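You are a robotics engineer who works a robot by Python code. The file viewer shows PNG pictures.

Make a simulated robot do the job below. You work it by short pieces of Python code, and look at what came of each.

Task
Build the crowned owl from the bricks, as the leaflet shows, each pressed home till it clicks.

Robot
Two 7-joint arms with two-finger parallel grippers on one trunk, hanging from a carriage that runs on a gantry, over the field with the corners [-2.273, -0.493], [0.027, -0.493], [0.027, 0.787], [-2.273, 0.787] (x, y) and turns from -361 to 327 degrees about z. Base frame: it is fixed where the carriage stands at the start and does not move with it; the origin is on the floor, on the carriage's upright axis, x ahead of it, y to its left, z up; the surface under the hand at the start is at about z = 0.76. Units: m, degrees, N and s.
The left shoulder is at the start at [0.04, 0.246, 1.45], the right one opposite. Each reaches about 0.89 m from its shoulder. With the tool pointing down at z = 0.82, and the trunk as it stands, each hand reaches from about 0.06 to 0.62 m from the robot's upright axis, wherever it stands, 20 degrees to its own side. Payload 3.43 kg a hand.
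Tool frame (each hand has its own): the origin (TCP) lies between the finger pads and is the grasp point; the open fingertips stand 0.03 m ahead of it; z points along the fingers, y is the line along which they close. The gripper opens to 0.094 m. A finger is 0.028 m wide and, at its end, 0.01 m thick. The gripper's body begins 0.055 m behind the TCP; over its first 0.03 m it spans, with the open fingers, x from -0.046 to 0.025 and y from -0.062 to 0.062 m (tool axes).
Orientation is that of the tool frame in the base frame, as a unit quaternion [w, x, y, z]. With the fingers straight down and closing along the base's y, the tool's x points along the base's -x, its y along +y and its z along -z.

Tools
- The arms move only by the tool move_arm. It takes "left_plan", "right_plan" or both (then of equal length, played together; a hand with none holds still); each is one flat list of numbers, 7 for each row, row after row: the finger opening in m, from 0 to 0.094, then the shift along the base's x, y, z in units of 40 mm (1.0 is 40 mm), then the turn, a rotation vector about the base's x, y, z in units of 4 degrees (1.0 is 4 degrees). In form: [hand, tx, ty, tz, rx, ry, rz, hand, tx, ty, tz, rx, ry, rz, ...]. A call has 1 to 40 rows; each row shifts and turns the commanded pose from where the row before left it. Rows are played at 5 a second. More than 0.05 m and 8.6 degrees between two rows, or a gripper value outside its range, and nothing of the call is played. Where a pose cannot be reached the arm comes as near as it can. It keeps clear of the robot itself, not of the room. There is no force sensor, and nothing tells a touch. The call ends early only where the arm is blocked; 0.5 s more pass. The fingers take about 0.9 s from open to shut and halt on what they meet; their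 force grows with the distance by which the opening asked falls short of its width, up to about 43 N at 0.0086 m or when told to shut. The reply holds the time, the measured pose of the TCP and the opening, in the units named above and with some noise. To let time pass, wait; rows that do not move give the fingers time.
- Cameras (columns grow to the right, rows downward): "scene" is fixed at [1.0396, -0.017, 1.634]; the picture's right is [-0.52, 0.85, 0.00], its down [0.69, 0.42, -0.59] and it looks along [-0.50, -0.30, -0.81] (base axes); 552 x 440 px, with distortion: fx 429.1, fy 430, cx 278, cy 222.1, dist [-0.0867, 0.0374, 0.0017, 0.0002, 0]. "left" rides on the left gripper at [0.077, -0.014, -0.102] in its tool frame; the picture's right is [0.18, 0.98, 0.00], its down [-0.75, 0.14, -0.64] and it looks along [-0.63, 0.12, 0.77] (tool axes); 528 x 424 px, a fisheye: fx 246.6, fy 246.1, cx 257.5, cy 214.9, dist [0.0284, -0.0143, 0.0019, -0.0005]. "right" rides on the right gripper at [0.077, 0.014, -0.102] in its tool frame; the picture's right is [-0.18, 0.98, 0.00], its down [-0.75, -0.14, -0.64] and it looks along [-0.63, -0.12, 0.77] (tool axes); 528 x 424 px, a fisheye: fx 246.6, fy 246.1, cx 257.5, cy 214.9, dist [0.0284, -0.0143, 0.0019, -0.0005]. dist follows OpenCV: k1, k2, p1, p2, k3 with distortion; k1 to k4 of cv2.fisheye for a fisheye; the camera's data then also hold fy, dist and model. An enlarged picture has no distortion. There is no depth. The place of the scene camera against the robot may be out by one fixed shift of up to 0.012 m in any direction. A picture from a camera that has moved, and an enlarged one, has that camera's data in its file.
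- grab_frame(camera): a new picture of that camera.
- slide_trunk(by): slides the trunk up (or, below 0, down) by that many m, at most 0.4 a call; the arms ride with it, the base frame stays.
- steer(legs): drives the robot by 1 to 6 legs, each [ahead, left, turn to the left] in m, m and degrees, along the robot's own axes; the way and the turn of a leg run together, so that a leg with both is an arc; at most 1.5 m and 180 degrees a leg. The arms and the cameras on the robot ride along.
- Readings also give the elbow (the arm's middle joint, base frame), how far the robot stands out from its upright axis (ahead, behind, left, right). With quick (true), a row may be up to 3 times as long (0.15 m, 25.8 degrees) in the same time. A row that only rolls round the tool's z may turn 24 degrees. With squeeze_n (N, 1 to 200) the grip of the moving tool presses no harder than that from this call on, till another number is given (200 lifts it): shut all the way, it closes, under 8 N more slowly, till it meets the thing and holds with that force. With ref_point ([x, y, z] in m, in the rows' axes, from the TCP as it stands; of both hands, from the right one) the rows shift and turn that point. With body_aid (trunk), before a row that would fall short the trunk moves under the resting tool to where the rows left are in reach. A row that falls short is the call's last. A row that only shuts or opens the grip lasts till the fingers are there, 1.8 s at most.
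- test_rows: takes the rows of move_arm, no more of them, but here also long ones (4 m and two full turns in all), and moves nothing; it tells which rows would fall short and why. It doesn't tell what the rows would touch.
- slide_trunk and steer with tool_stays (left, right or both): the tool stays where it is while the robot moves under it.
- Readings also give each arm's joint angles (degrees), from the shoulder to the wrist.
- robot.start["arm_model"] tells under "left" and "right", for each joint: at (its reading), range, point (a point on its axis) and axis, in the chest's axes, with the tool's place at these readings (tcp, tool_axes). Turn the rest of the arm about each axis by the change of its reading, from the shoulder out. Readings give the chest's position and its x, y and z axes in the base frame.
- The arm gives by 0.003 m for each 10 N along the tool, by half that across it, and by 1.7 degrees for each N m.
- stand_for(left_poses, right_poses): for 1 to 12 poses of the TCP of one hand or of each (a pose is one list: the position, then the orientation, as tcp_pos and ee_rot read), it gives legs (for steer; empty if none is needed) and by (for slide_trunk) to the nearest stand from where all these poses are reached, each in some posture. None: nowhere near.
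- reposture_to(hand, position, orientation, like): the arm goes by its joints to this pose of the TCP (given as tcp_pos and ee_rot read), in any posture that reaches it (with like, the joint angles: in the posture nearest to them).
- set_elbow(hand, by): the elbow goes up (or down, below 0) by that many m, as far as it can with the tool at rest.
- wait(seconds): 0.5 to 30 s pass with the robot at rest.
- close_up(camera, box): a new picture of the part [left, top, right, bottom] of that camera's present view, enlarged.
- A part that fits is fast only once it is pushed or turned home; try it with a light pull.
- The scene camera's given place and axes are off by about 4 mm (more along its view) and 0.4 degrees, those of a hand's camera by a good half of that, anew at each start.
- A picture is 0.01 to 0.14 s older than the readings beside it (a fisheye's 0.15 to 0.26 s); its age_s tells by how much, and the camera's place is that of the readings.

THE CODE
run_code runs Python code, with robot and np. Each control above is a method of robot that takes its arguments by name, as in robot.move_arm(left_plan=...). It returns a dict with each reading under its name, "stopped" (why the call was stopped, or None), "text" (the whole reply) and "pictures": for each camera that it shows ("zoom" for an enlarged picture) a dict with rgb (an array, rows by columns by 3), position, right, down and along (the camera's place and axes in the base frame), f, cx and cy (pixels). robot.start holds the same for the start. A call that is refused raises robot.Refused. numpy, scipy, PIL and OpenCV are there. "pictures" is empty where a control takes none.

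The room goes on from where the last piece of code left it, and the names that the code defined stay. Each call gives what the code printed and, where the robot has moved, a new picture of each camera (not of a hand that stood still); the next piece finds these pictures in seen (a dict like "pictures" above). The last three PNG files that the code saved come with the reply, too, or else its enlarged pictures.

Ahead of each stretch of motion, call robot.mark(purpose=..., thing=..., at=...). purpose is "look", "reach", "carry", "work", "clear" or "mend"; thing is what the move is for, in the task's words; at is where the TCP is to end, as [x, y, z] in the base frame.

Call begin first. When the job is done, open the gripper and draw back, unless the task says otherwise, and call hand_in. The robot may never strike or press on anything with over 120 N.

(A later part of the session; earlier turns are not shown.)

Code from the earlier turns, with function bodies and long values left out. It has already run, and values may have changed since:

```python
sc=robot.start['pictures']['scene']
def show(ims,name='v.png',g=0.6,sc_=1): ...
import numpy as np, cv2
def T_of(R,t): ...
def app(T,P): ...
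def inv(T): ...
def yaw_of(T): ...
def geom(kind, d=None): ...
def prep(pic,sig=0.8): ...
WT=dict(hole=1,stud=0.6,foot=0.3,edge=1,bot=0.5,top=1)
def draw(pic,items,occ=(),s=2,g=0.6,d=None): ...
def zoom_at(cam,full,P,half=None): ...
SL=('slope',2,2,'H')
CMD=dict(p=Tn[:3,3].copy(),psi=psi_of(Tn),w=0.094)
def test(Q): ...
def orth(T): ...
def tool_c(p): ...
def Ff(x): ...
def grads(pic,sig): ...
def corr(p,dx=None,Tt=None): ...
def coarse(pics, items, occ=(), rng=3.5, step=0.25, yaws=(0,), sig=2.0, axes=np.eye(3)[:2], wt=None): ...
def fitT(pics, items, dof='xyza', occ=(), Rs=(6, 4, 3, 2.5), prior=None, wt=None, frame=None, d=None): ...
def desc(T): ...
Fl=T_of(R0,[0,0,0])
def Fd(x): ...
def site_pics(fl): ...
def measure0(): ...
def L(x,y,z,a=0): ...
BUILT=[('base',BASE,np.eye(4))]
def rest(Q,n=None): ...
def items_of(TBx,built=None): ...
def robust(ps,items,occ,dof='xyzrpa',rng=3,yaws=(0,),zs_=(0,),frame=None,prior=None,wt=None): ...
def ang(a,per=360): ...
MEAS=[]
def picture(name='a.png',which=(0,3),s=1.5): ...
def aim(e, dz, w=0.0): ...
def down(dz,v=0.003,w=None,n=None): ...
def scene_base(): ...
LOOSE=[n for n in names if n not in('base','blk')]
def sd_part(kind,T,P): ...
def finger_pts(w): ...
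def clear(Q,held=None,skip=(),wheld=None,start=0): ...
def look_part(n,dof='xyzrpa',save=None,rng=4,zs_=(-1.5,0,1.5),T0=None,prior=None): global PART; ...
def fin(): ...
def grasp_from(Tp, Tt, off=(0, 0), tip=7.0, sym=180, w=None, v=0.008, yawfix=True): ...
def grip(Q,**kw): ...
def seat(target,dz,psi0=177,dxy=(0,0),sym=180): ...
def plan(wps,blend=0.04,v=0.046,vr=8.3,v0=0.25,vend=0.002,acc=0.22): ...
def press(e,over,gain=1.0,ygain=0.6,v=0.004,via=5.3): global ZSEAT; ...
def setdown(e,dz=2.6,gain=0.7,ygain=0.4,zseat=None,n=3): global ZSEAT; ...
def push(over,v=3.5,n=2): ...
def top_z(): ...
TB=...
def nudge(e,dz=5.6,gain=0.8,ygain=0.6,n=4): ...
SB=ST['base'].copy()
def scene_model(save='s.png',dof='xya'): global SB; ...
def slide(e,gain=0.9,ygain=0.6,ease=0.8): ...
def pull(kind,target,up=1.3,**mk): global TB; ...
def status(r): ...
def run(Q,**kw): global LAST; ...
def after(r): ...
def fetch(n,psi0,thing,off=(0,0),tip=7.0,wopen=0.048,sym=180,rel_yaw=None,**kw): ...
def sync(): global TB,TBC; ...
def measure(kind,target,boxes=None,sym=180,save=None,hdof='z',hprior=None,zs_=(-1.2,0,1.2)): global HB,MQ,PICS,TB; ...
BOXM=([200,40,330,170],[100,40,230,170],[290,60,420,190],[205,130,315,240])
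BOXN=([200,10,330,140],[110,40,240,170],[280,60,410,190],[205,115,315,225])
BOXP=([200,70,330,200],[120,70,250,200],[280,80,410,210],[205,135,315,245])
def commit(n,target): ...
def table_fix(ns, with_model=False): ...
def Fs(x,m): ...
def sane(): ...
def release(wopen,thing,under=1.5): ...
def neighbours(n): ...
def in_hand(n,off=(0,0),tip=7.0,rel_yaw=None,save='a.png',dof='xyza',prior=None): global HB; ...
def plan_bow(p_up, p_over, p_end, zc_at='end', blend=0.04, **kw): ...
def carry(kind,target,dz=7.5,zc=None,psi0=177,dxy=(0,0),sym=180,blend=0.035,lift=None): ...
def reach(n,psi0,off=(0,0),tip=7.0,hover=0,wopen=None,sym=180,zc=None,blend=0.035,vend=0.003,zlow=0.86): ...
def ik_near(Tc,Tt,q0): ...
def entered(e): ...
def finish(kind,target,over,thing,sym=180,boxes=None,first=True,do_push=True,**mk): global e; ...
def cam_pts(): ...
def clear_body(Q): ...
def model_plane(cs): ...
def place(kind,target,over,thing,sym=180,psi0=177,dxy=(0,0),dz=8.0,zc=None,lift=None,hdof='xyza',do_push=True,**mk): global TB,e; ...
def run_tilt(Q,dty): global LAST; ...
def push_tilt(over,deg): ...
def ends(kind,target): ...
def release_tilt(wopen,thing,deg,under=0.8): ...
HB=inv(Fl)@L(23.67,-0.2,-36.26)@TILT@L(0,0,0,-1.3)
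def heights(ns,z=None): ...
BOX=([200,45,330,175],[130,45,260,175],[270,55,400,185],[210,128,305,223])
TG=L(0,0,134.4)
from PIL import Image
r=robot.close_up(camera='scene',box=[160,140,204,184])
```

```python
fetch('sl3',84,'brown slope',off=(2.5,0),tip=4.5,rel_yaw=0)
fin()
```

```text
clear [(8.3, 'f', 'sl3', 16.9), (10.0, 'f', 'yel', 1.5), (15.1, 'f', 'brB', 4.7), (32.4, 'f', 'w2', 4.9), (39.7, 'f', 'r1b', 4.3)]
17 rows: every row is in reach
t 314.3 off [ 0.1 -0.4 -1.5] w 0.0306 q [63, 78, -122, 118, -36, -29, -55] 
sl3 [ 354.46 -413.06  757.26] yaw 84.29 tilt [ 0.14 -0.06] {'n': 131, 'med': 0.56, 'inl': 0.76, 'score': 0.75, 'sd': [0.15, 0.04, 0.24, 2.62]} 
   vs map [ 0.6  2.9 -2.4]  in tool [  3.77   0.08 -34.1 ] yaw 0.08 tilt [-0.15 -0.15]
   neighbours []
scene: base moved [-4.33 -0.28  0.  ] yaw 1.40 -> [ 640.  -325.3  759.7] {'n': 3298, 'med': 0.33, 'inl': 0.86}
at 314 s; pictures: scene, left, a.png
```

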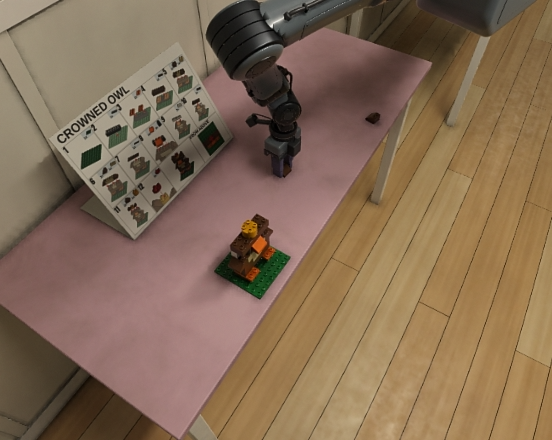

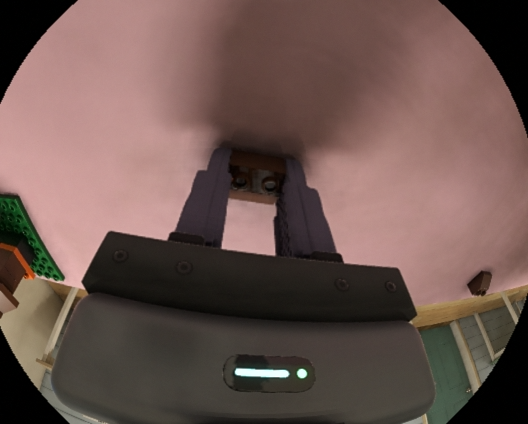

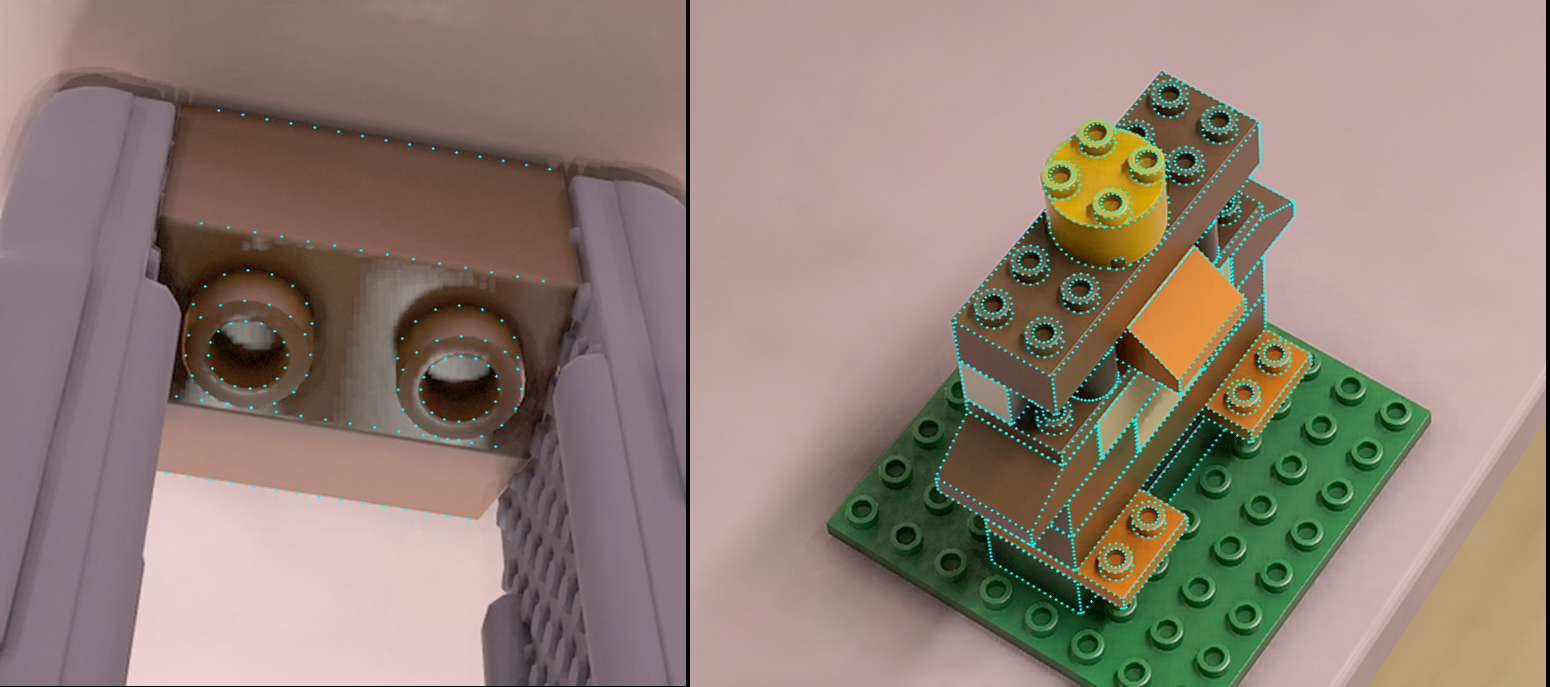

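```python
import inspect
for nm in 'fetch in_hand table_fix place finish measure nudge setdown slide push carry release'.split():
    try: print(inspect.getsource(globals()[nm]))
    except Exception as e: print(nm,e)
print(BOX,BOXM,BOXN,BOXP)
```

```text
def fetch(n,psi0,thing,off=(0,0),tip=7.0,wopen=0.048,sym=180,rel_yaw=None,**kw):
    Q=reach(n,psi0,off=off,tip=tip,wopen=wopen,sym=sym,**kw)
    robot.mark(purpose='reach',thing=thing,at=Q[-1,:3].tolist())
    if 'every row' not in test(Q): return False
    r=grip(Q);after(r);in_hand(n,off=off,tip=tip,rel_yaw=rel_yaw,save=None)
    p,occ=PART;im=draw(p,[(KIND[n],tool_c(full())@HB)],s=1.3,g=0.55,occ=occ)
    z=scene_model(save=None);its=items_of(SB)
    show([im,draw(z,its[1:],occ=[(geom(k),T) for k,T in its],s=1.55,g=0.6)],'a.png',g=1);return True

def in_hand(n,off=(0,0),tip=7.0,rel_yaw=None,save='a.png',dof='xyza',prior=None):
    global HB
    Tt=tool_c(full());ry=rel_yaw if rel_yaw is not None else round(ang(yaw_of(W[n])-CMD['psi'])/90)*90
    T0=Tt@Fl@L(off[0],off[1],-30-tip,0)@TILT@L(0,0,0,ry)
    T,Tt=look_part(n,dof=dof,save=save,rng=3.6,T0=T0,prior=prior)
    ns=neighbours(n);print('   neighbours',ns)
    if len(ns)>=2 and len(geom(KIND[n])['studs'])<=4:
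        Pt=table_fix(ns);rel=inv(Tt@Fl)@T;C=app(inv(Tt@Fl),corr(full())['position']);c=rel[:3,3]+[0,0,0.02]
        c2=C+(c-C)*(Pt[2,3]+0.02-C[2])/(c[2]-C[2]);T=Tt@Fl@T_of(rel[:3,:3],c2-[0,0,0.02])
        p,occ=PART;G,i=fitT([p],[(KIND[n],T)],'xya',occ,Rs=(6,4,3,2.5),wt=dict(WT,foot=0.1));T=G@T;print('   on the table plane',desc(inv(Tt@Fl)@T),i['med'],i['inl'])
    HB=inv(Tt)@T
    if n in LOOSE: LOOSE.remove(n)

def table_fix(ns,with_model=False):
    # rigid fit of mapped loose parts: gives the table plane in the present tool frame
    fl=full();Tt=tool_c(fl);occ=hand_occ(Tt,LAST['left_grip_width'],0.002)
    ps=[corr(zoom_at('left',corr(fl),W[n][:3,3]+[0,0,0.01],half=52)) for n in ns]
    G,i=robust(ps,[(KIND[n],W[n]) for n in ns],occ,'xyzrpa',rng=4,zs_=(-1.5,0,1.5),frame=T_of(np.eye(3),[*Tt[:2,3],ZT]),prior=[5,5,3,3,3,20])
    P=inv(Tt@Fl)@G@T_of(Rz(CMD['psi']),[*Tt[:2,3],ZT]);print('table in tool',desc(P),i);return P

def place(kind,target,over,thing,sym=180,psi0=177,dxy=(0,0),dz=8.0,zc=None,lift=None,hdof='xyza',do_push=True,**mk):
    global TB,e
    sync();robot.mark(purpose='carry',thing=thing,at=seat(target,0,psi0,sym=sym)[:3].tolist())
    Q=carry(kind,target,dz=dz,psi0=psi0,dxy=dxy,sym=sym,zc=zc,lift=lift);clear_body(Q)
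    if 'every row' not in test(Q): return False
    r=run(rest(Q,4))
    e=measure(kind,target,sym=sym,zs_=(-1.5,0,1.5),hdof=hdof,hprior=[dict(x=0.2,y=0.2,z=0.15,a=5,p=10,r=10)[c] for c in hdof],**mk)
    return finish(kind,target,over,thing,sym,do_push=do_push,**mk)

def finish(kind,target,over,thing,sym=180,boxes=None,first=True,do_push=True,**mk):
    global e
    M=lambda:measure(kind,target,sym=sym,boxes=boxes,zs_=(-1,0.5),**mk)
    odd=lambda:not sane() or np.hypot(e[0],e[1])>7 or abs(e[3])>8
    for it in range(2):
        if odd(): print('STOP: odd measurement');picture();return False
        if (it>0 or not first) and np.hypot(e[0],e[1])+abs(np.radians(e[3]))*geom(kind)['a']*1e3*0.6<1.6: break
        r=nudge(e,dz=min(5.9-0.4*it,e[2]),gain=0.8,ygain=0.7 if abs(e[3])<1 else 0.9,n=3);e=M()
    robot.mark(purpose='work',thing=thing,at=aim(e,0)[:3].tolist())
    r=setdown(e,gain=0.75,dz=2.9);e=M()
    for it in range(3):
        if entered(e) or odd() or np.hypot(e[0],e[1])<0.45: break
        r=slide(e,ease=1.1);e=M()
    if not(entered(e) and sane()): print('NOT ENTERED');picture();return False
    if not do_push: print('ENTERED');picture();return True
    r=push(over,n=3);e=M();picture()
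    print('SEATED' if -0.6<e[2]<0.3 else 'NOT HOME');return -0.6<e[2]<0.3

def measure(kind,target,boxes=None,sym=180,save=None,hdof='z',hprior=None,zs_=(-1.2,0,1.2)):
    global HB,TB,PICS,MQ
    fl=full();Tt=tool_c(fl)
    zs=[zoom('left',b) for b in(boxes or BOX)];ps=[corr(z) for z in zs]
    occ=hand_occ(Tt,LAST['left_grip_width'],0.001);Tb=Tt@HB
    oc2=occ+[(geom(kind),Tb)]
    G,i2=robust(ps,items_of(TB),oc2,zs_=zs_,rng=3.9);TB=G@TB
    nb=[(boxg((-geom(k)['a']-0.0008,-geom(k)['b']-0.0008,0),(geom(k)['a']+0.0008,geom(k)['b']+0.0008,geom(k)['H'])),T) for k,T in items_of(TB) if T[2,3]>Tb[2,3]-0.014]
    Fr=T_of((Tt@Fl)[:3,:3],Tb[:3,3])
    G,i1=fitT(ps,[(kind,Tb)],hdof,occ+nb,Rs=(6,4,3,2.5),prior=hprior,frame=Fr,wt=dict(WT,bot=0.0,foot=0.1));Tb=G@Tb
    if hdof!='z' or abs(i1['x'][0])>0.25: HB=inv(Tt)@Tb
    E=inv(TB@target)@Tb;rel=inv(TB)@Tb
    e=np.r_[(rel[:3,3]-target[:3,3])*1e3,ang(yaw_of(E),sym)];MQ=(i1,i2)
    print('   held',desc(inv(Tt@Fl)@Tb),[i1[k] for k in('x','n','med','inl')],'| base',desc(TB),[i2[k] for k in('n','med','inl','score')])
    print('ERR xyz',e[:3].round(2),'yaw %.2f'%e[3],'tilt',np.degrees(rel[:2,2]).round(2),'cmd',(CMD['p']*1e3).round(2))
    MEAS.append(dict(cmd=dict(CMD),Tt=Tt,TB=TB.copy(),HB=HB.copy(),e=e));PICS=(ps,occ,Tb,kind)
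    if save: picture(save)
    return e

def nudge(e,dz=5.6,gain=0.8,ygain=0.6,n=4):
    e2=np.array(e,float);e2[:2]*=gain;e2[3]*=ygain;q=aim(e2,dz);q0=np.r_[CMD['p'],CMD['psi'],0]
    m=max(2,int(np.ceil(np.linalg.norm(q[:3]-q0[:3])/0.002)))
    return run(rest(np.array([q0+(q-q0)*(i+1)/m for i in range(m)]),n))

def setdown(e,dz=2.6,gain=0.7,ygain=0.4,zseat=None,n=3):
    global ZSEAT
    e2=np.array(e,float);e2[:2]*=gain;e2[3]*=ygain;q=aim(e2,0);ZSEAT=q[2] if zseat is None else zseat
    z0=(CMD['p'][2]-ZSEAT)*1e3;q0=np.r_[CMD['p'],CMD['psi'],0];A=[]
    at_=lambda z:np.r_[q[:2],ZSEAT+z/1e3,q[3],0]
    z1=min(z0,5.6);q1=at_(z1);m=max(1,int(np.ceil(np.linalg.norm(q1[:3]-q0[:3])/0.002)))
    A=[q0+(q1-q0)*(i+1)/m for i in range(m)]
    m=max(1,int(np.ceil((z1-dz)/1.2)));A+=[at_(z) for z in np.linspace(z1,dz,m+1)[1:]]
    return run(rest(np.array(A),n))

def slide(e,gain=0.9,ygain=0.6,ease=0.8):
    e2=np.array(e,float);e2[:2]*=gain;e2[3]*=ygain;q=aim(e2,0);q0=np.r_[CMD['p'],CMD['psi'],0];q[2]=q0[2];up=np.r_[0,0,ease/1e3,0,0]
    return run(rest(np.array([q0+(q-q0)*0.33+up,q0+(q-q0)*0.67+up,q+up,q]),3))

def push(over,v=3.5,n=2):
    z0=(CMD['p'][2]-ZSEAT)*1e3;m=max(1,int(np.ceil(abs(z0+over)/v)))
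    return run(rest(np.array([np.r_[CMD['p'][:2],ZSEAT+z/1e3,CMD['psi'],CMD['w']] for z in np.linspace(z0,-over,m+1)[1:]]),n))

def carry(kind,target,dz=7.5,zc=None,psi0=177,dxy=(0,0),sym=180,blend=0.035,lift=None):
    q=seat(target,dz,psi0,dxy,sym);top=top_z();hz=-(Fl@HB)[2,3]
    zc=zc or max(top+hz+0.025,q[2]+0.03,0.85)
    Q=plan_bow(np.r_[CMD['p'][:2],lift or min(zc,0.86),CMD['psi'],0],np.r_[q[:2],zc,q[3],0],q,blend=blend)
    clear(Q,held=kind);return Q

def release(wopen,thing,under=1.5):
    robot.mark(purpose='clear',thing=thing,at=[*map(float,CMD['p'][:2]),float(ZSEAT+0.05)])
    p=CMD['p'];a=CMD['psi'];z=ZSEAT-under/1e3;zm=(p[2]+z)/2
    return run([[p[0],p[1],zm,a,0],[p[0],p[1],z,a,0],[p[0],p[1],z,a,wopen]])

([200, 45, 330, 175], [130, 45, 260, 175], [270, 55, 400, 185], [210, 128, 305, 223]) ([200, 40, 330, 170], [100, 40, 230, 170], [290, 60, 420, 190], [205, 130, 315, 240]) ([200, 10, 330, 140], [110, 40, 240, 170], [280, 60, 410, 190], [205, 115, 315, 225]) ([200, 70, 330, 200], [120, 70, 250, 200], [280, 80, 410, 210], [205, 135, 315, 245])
at 314 s; pictures: none, as the robot has not moved
```

```python
def hover(kind,target,thing,sym=180,psi0=177,dxy=(0,0),dz=8.0,zc=None,lift=None,hdof='z',**mk):
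    global e
    sync();robot.mark(purpose='carry',thing=thing,at=seat(target,0,psi0,sym=sym)[:3].tolist())
    Q=carry(kind,target,dz=dz,psi0=psi0,dxy=dxy,sym=sym,zc=zc,lift=lift);clear_body(Q)
    if 'every row' not in test(Q): return False
    r=run(rest(Q,4))
    e=measure(kind,target,sym=sym,zs_=(-1.5,0,1.5),hdof=hdof,hprior=[dict(x=0.2,y=0.2,z=0.15,a=5,p=10,r=10)[c] for c in hdof],**mk)
    return True
def stereo(kind,target,sym=180,dof='xyz',apply=False,save='b.png'):
    global HB,e
    ps,occ,Tb,_=PICS;Tt=MEAS[-1]['Tt']
    G0=TB@inv(SB)
    def mv(z,G):
        q=dict(z);q.pop('_cache',None);prep(q)
        q.update(position=app(G,z['position']),right=G[:3,:3]@z['right'],down=G[:3,:3]@z['down'],along=G[:3,:3]@z['along']);return q
    z=zoom_at('scene',sc,app(SB@target,[0,0,-0.012]))
    q=mv(z,G0);its=items_of(TB);oc=occ+[(geom(kind),Tb)]
    G,i=fitT([q],its,'xyz',oc,Rs=(4,3,2,2),prior=[2,2,2]);q=mv(z,inv(G)@G0);print('scene reg',i)
    o2=occ+[(geom(k),T) for k,T in its]
    G,i=fitT([ps[0],ps[3],q,q],[(kind,Tb)],dof,o2,Rs=(6,4,3,2.5),frame=T_of(TB[:3,:3],Tb[:3,3]),wt=dict(WT,bot=0.3,foot=0.1));T2=G@Tb
    rel=inv(TB)@T2;e2=np.r_[(rel[:3,3]-target[:3,3])*1e3,ang(yaw_of(inv(TB@target)@T2),sym)]
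    print('stereo',i,'held',desc(inv(Tt@Fl)@T2),'\nERR',e2.round(2))
    allo=o2+[(geom(kind),T2)]
    show([draw(q,[(k,T) for k,T in its[-4:]]+[(kind,T2,(255,255,0))],s=2,g=0.55,occ=allo),draw(ps[3],[(kind,T2,(255,255,0))],s=1.5,g=0.55,occ=allo)],save,g=1)
    if apply: HB=inv(Tt)@T2;e=e2
    return T2
TG=L(32,0,134.4,180);BOX=([200,55,330,185],[130,55,260,185],[270,65,400,195],[205,130,315,240])
ok=hover(SL,TG,'brown slope',sym=360,dxy=(3,0),dz=8.5)
if ok:
    picture();stereo(SL,TG,360)
fin()
```

```text
clear [(1.5, 'h', 'yel', 11.6), (2.5, 'f', 'yel', 11.4), (4.0, 'h', 'brB', 18.0), (8.5, 'f', 'brB', 18.0), (23.2, 'h', 'r1a', 18.0)]
camera/body clear (np.float64(69.8), 'yel', np.float64(9.2))
18 rows: every row is in reach
t 318.8 off [-1.2 -1.9  2.8] w 0.0306 q [75, 128, -110, 101, -57, 3, -16] 
   held [  3.77   0.08 -34.13] yaw 0.08 tilt [-0.15 -0.15] [[-0.04], 233, 0.33, 0.87] | base [ 640.85 -326.22  758.55] yaw -1.55 tilt [0.06 0.01] [3924, 0.33, 0.88, 0.8]
ERR xyz [ 1.   -2.03 10.5 ] yaw -0.02 tilt [-0.12  0.3 ] cmd [ 678.74 -326.27  936.2 ]
scene reg {'x': [0.33, 0.3, 0.49], 'n': 2247, 'med': 0.27, 'inl': 0.88, 'sd': [0.13, 0.11, 0.29]}
stereo {'x': [0.89, 0.11, 1.45], 'n': 359, 'med': 0.5, 'inl': 0.78, 'sd': [0.1, 0.03, 0.17]} held [  2.88  -0.03 -32.69] yaw 0.08 tilt [-0.15 -0.15] 
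ERR [ 1.89 -1.92 11.95 -0.02]
at 319 s; pictures: scene, left, a.png, b.png
```

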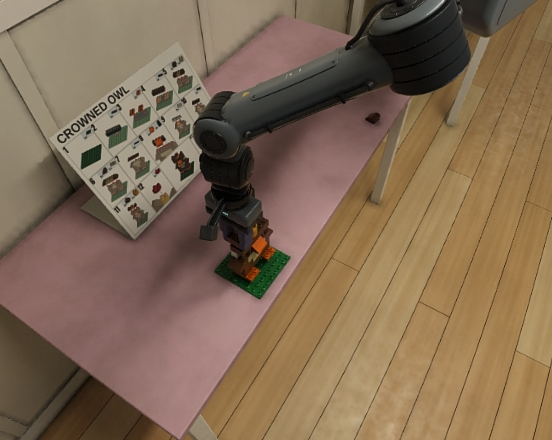

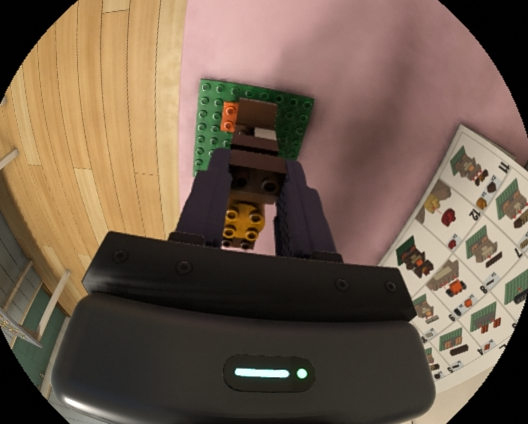

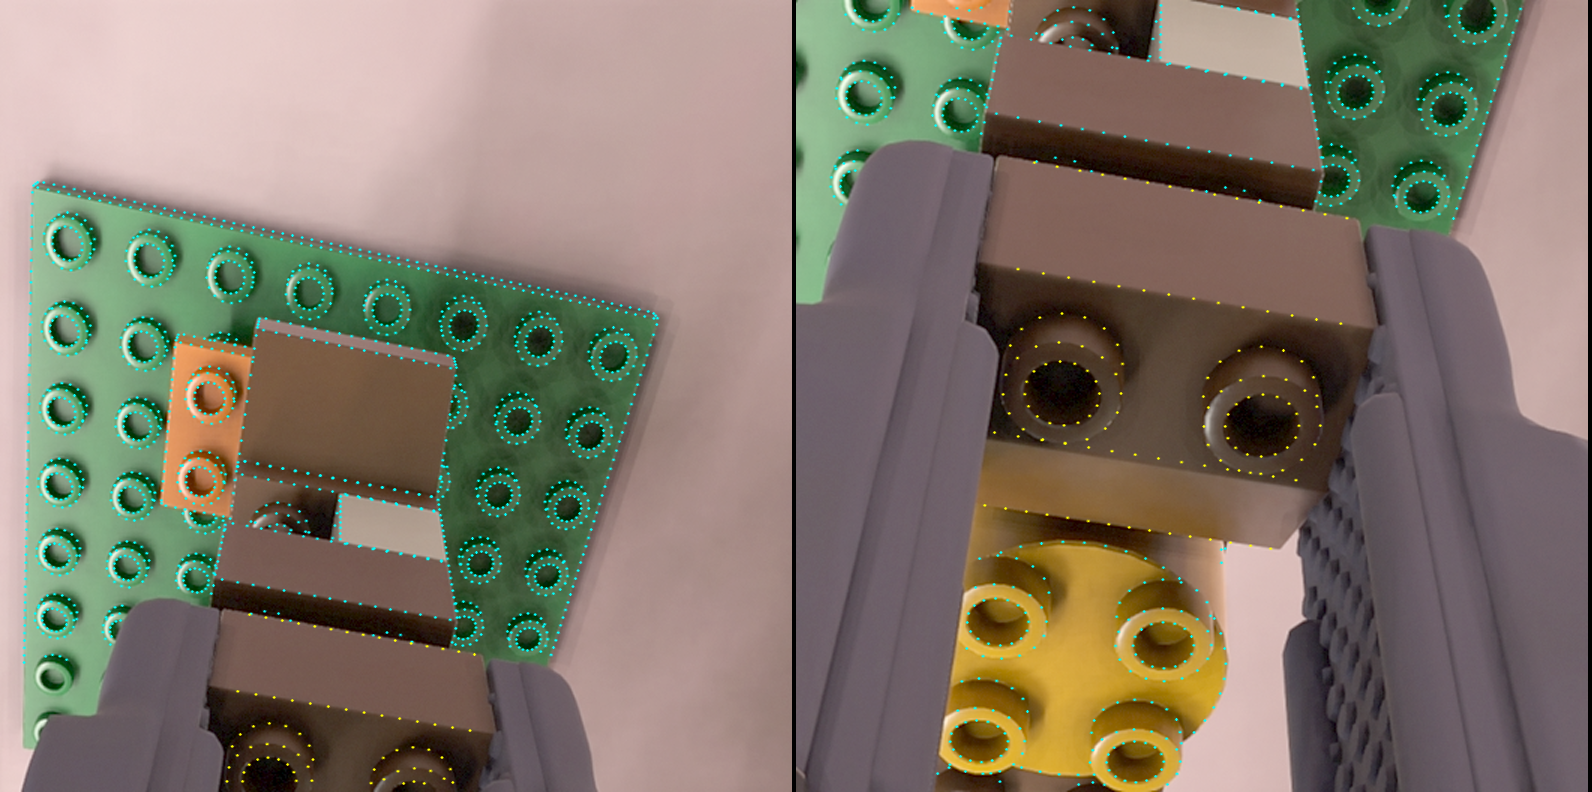

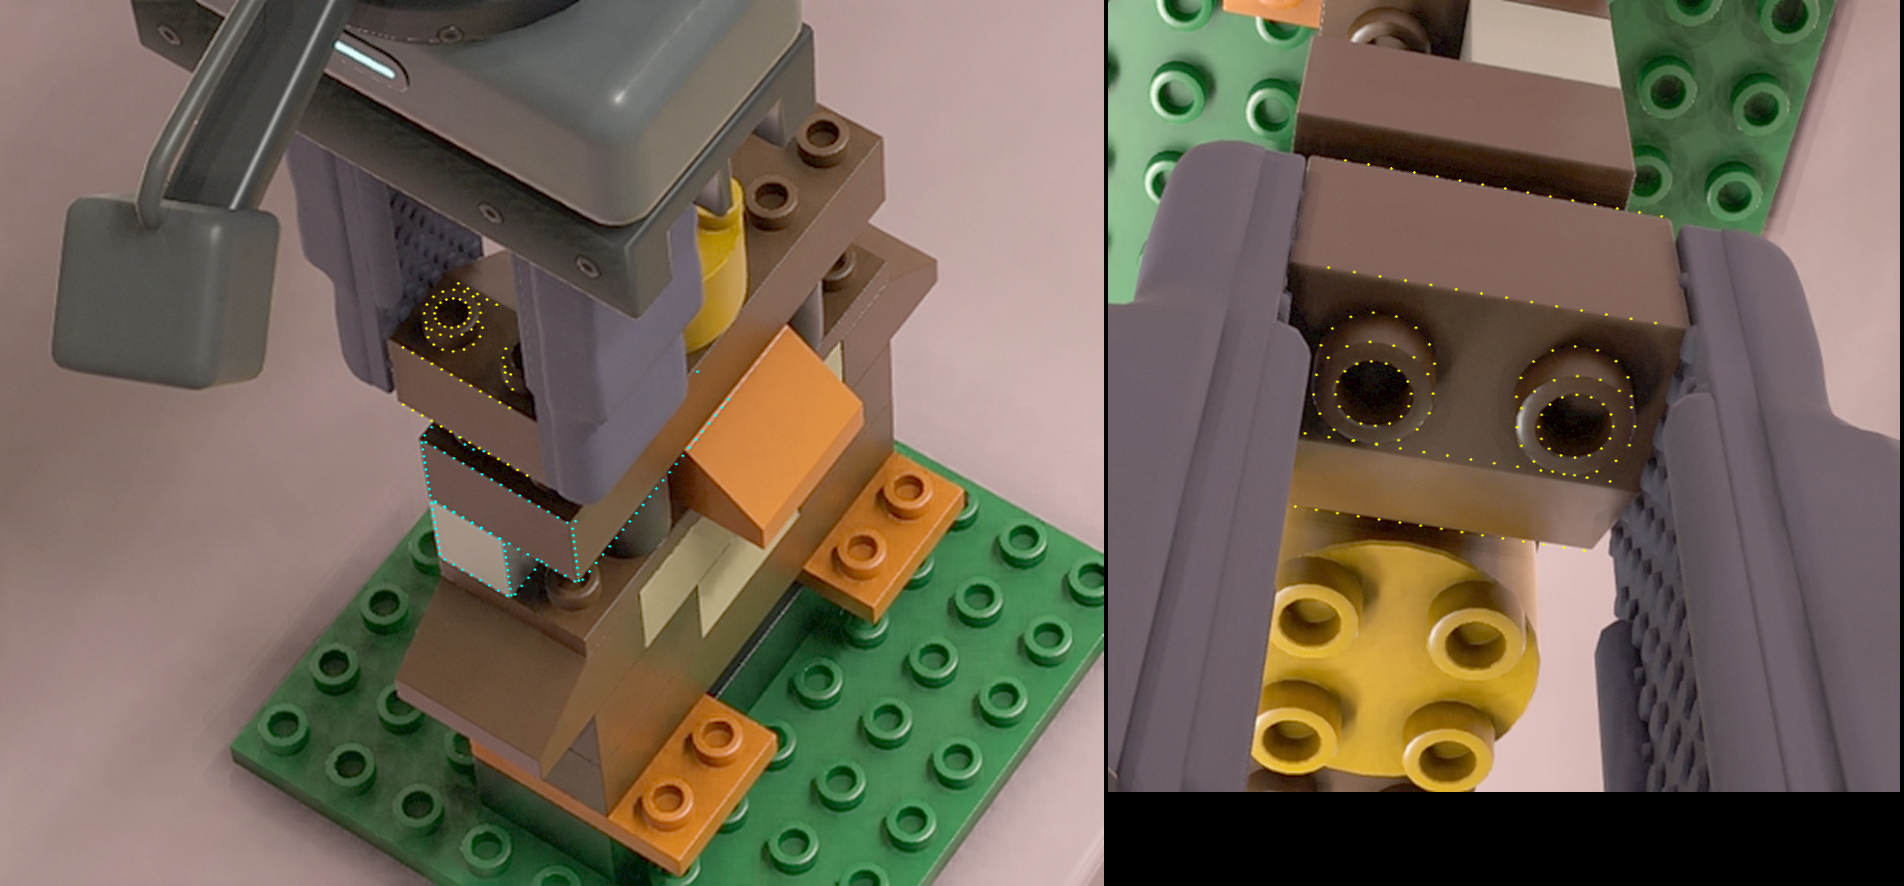

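```python
stereo(SL,TG,360,apply=True,save='b.png')
r=nudge(e,dz=5.9,gain=0.8,ygain=0.7,n=3)
e=measure(SL,TG,sym=360,zs_=(-1,0.5));picture();stereo(SL,TG,360);fin()
```

```text
scene reg {'x': [0.34, 0.3, 0.49], 'n': 2261, 'med': 0.26, 'inl': 0.88, 'sd': [0.13, 0.11, 0.29]}
stereo {'x': [0.89, 0.11, 1.46], 'n': 360, 'med': 0.52, 'inl': 0.78, 'sd': [0.1, 0.03, 0.17]} held [  2.87  -0.04 -32.68] yaw 0.08 tilt [-0.15 -0.15] 
ERR [ 1.89 -1.92 11.95 -0.02]
t 320.3 off [-0.3 -2.5  2.2] w 0.0306 q [76, 127, -112, 100, -56, 3, -16] 
   held [  2.87  -0.04 -32.72] yaw 0.08 tilt [-0.15 -0.15] [[-0.04], 228, 0.64, 0.75] | base [ 640.85 -325.66  759.26] yaw -1.52 tilt [ 0.08 -0.04] [3802, 0.36, 0.85, 0.81]
ERR xyz [ 0.91 -0.54  5.52] yaw -0.02 tilt [-0.12  0.29] cmd [ 677.27 -324.69  930.15]
scene reg {'x': [0.33, 0.3, 0.49], 'n': 2200, 'med': 0.26, 'inl': 0.88, 'sd': [0.13, 0.11, 0.29]}
stereo {'x': [-0.01, -0.01, 0.02], 'n': 356, 'med': 0.48, 'inl': 0.78, 'sd': [0.1, 0.03, 0.16]} held [  2.88  -0.03 -32.7 ] yaw 0.08 tilt [-0.15 -0.15] 
ERR [ 0.9  -0.55  5.54 -0.02]
at 320 s; pictures: scene, left, a.png, b.png
```

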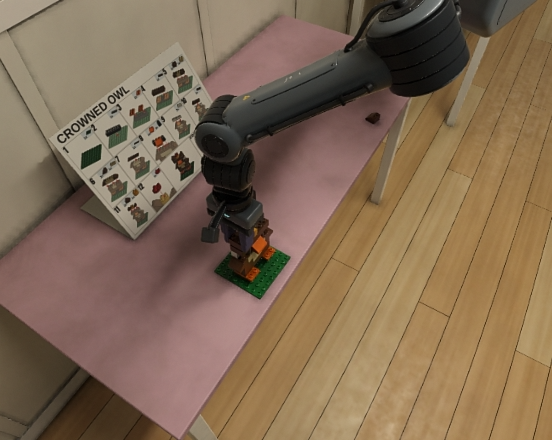

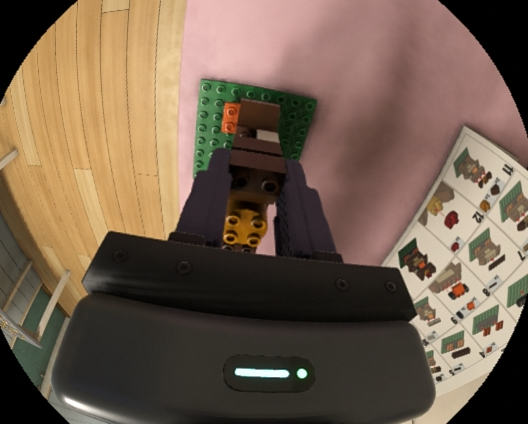

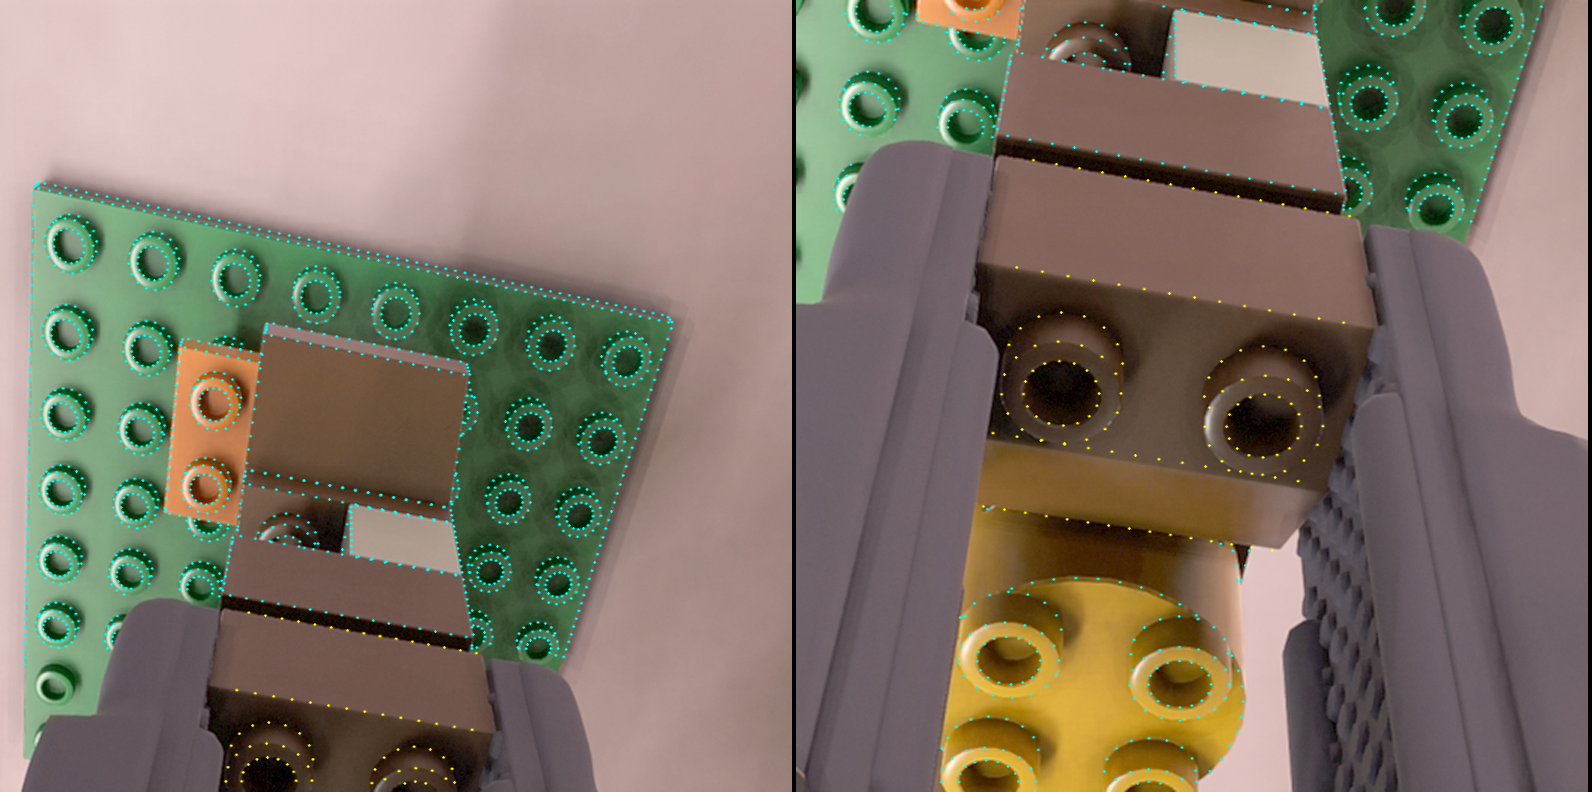

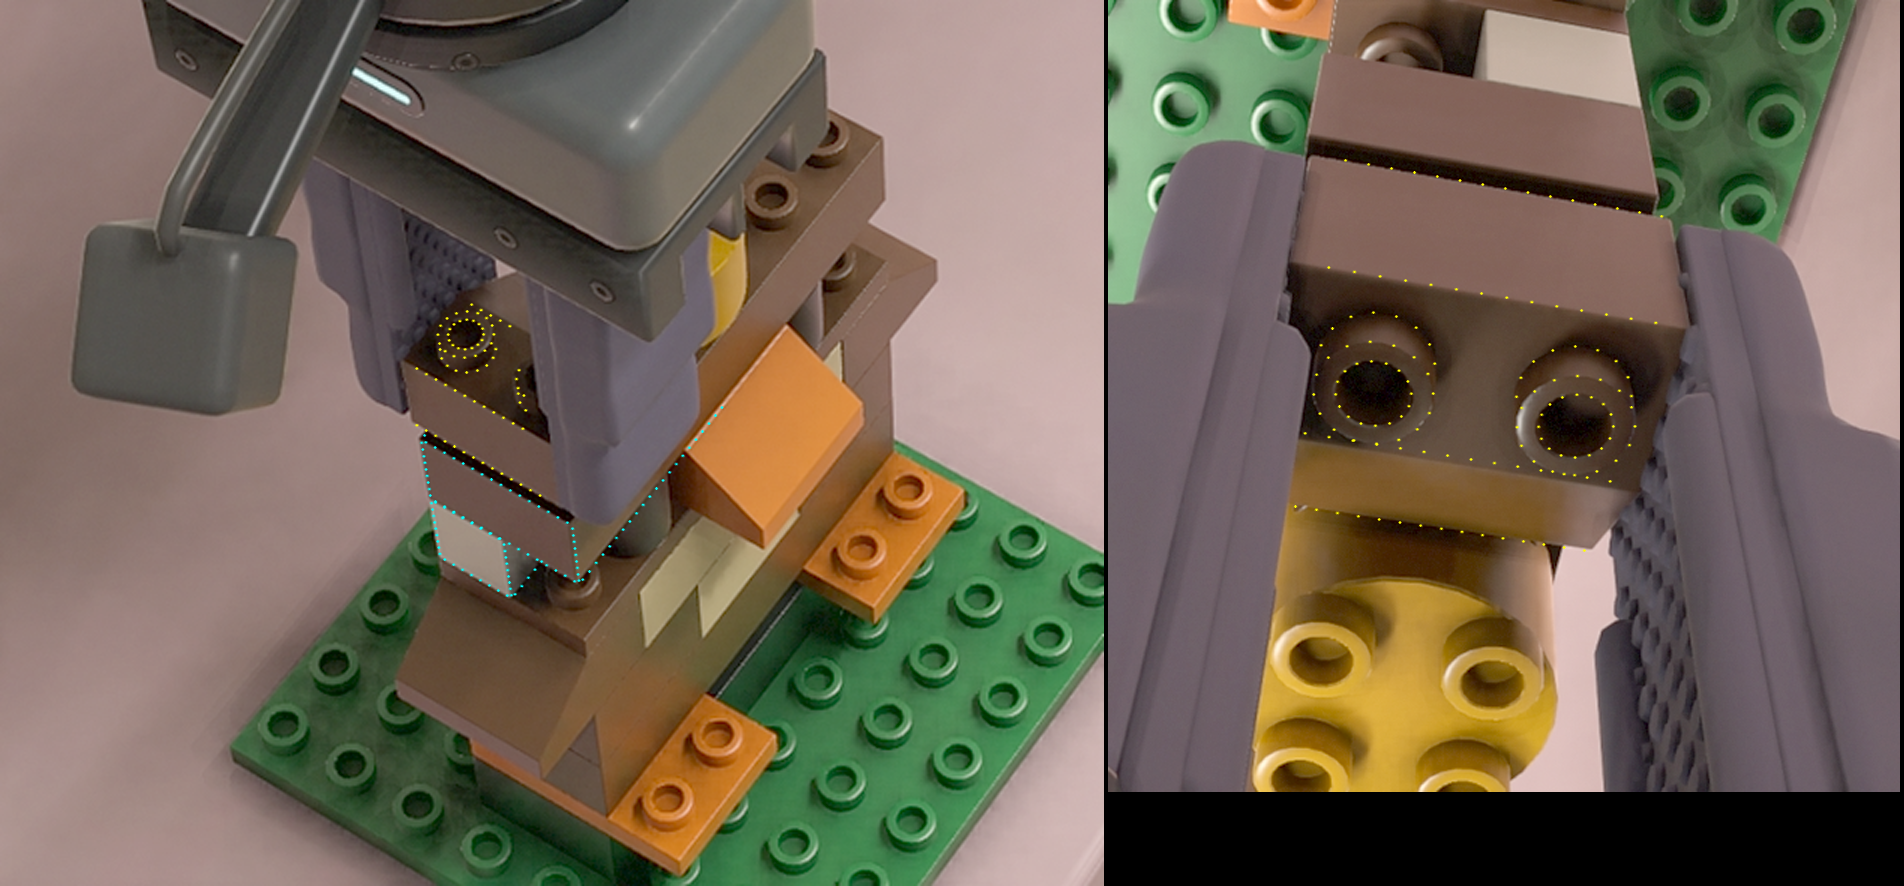

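```python
ok=finish(SL,TG,8,'brown slope',sym=360,first=False)
stereo(SL,TG,360);fin()
```

```text
t 321.8 off [-1.1 -2.5  2.2] w 0.0306 q [77, 127, -112, 100, -56, 2, -16] 
   held [  2.87  -0.04 -32.73] yaw 0.08 tilt [-0.15 -0.15] [[-0.04], 230, 0.63, 0.74] | base [ 640.31 -324.5   759.42] yaw -1.63 tilt [ 0.14 -0.05] [3800, 0.34, 0.86, 0.8]
ERR xyz [ 0.39 -0.06  3.82] yaw 0.10 tilt [-0.15  0.18] cmd [ 676.6  -324.27  927.53]
NOT ENTERED
scene reg {'x': [-0.35, 0.43, 0.6], 'n': 2185, 'med': 0.33, 'inl': 0.88, 'sd': [0.14, 0.11, 0.3]}
stereo {'x': [0.11, 0.0, 0.23], 'n': 357, 'med': 0.53, 'inl': 0.75, 'sd': [0.1, 0.03, 0.17]} held [  2.76  -0.04 -32.5 ] yaw 0.08 tilt [-0.15 -0.15] 
ERR [ 0.5  -0.06  4.05  0.1 ]
at 322 s; pictures: scene, a.png, b.png
```

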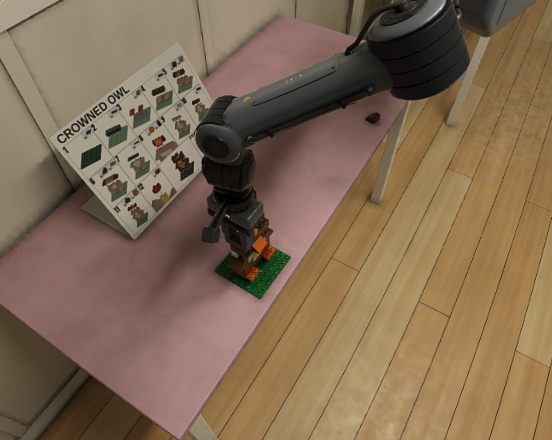

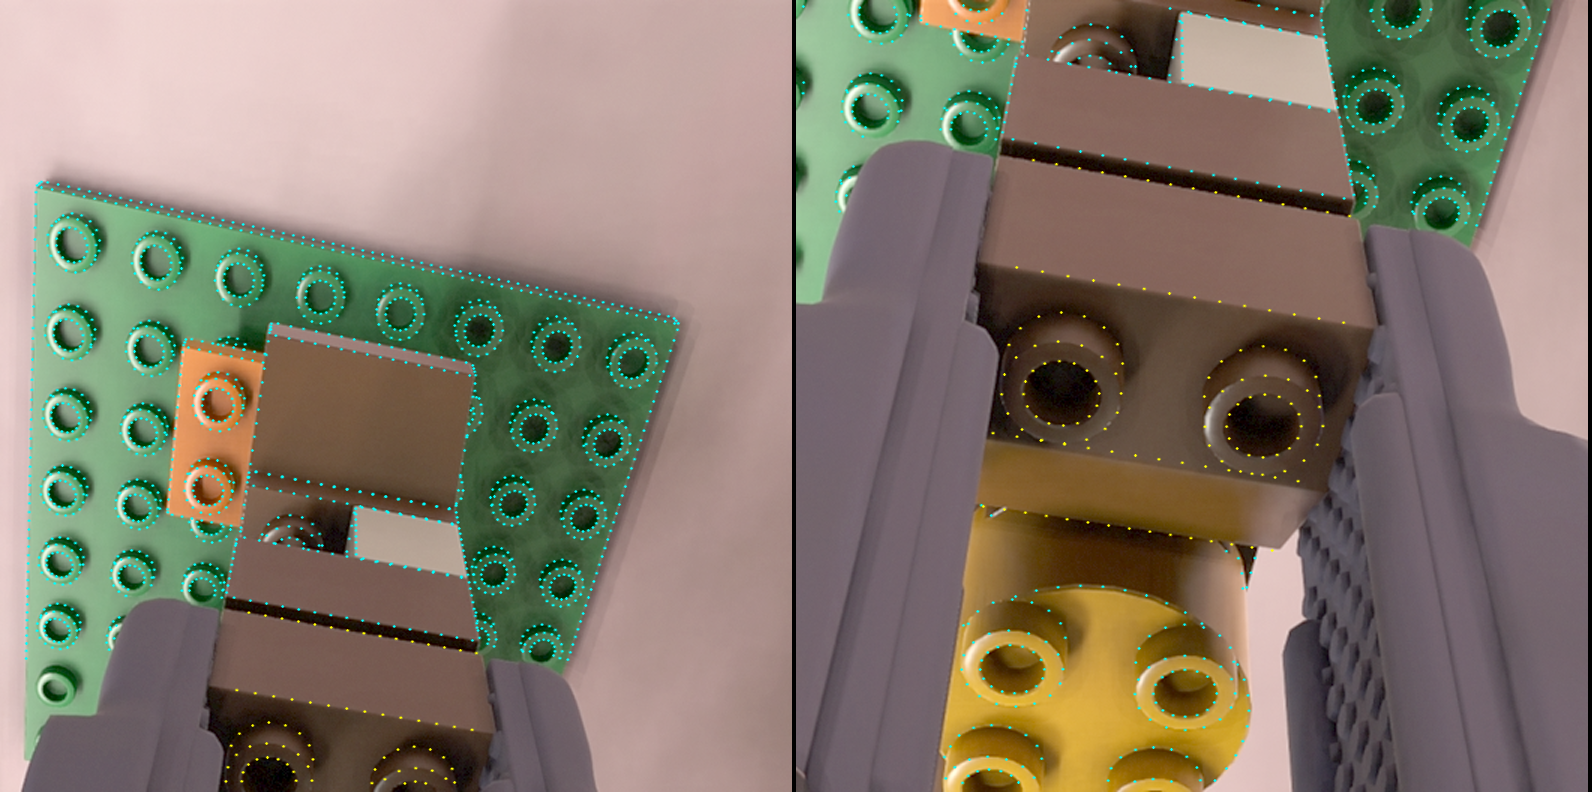

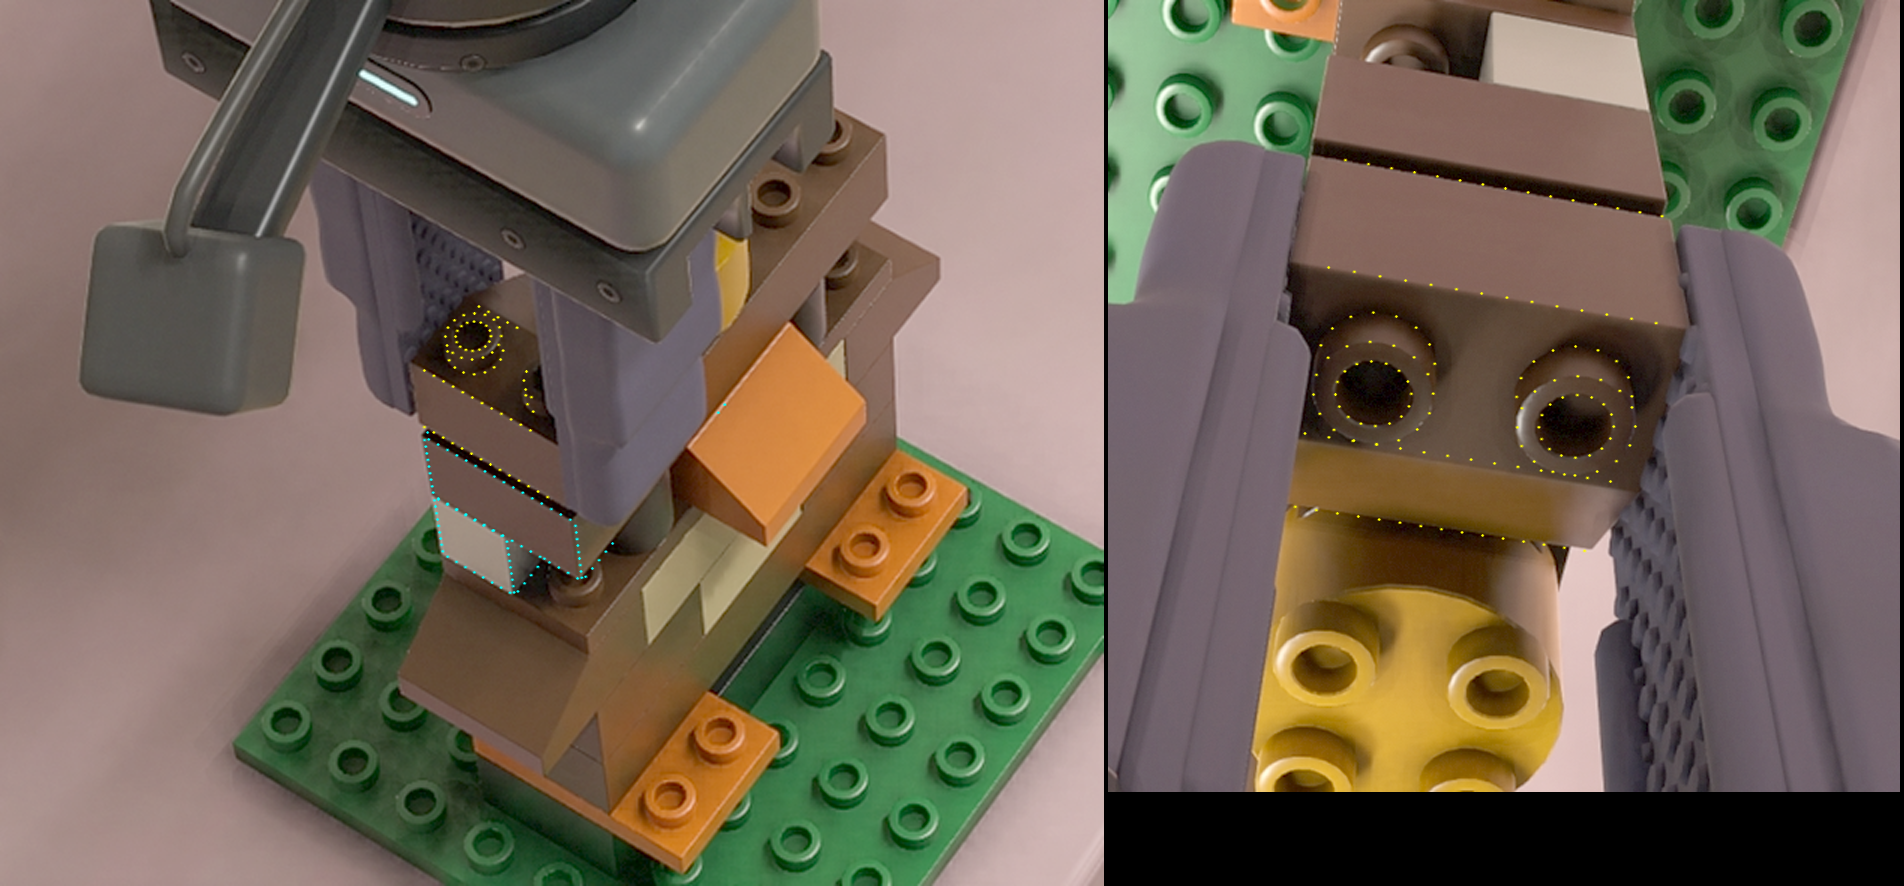

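```python
e=np.array([0.5,-0.06,3.9,0.1])
r=slide(e,gain=0.9,ease=1.3);e=measure(SL,TG,sym=360,zs_=(-1,0.5));stereo(SL,TG,360);fin()
```

```text
t 323.3 off [-0.9 -2.7  3. ] w 0.0306 q [77, 128, -112, 100, -56, 2, -16] 
   held [  2.87  -0.04 -32.72] yaw 0.08 tilt [-0.15 -0.15] [[-0.04], 231, 0.64, 0.77] | base [ 640.51 -324.93  758.99] yaw -1.60 tilt [ 0.1  -0.01] [3792, 0.35, 0.86, 0.8]
ERR xyz [ 0.4  -0.05  3.61] yaw 0.09 tilt [-0.07  0.27] cmd [ 676.16 -324.21  927.53]
scene reg {'x': [-0.85, 0.81, 0.61], 'n': 2194, 'med': 0.33, 'inl': 0.87, 'sd': [0.14, 0.11, 0.3]}
stereo {'x': [0.11, 0.01, 0.2], 'n': 359, 'med': 0.51, 'inl': 0.75, 'sd': [0.1, 0.03, 0.17]} held [  2.76  -0.05 -32.52] yaw 0.08 tilt [-0.15 -0.15] 
ERR [ 0.51 -0.04  3.81  0.09]
at 323 s; pictures: scene, b.png
```

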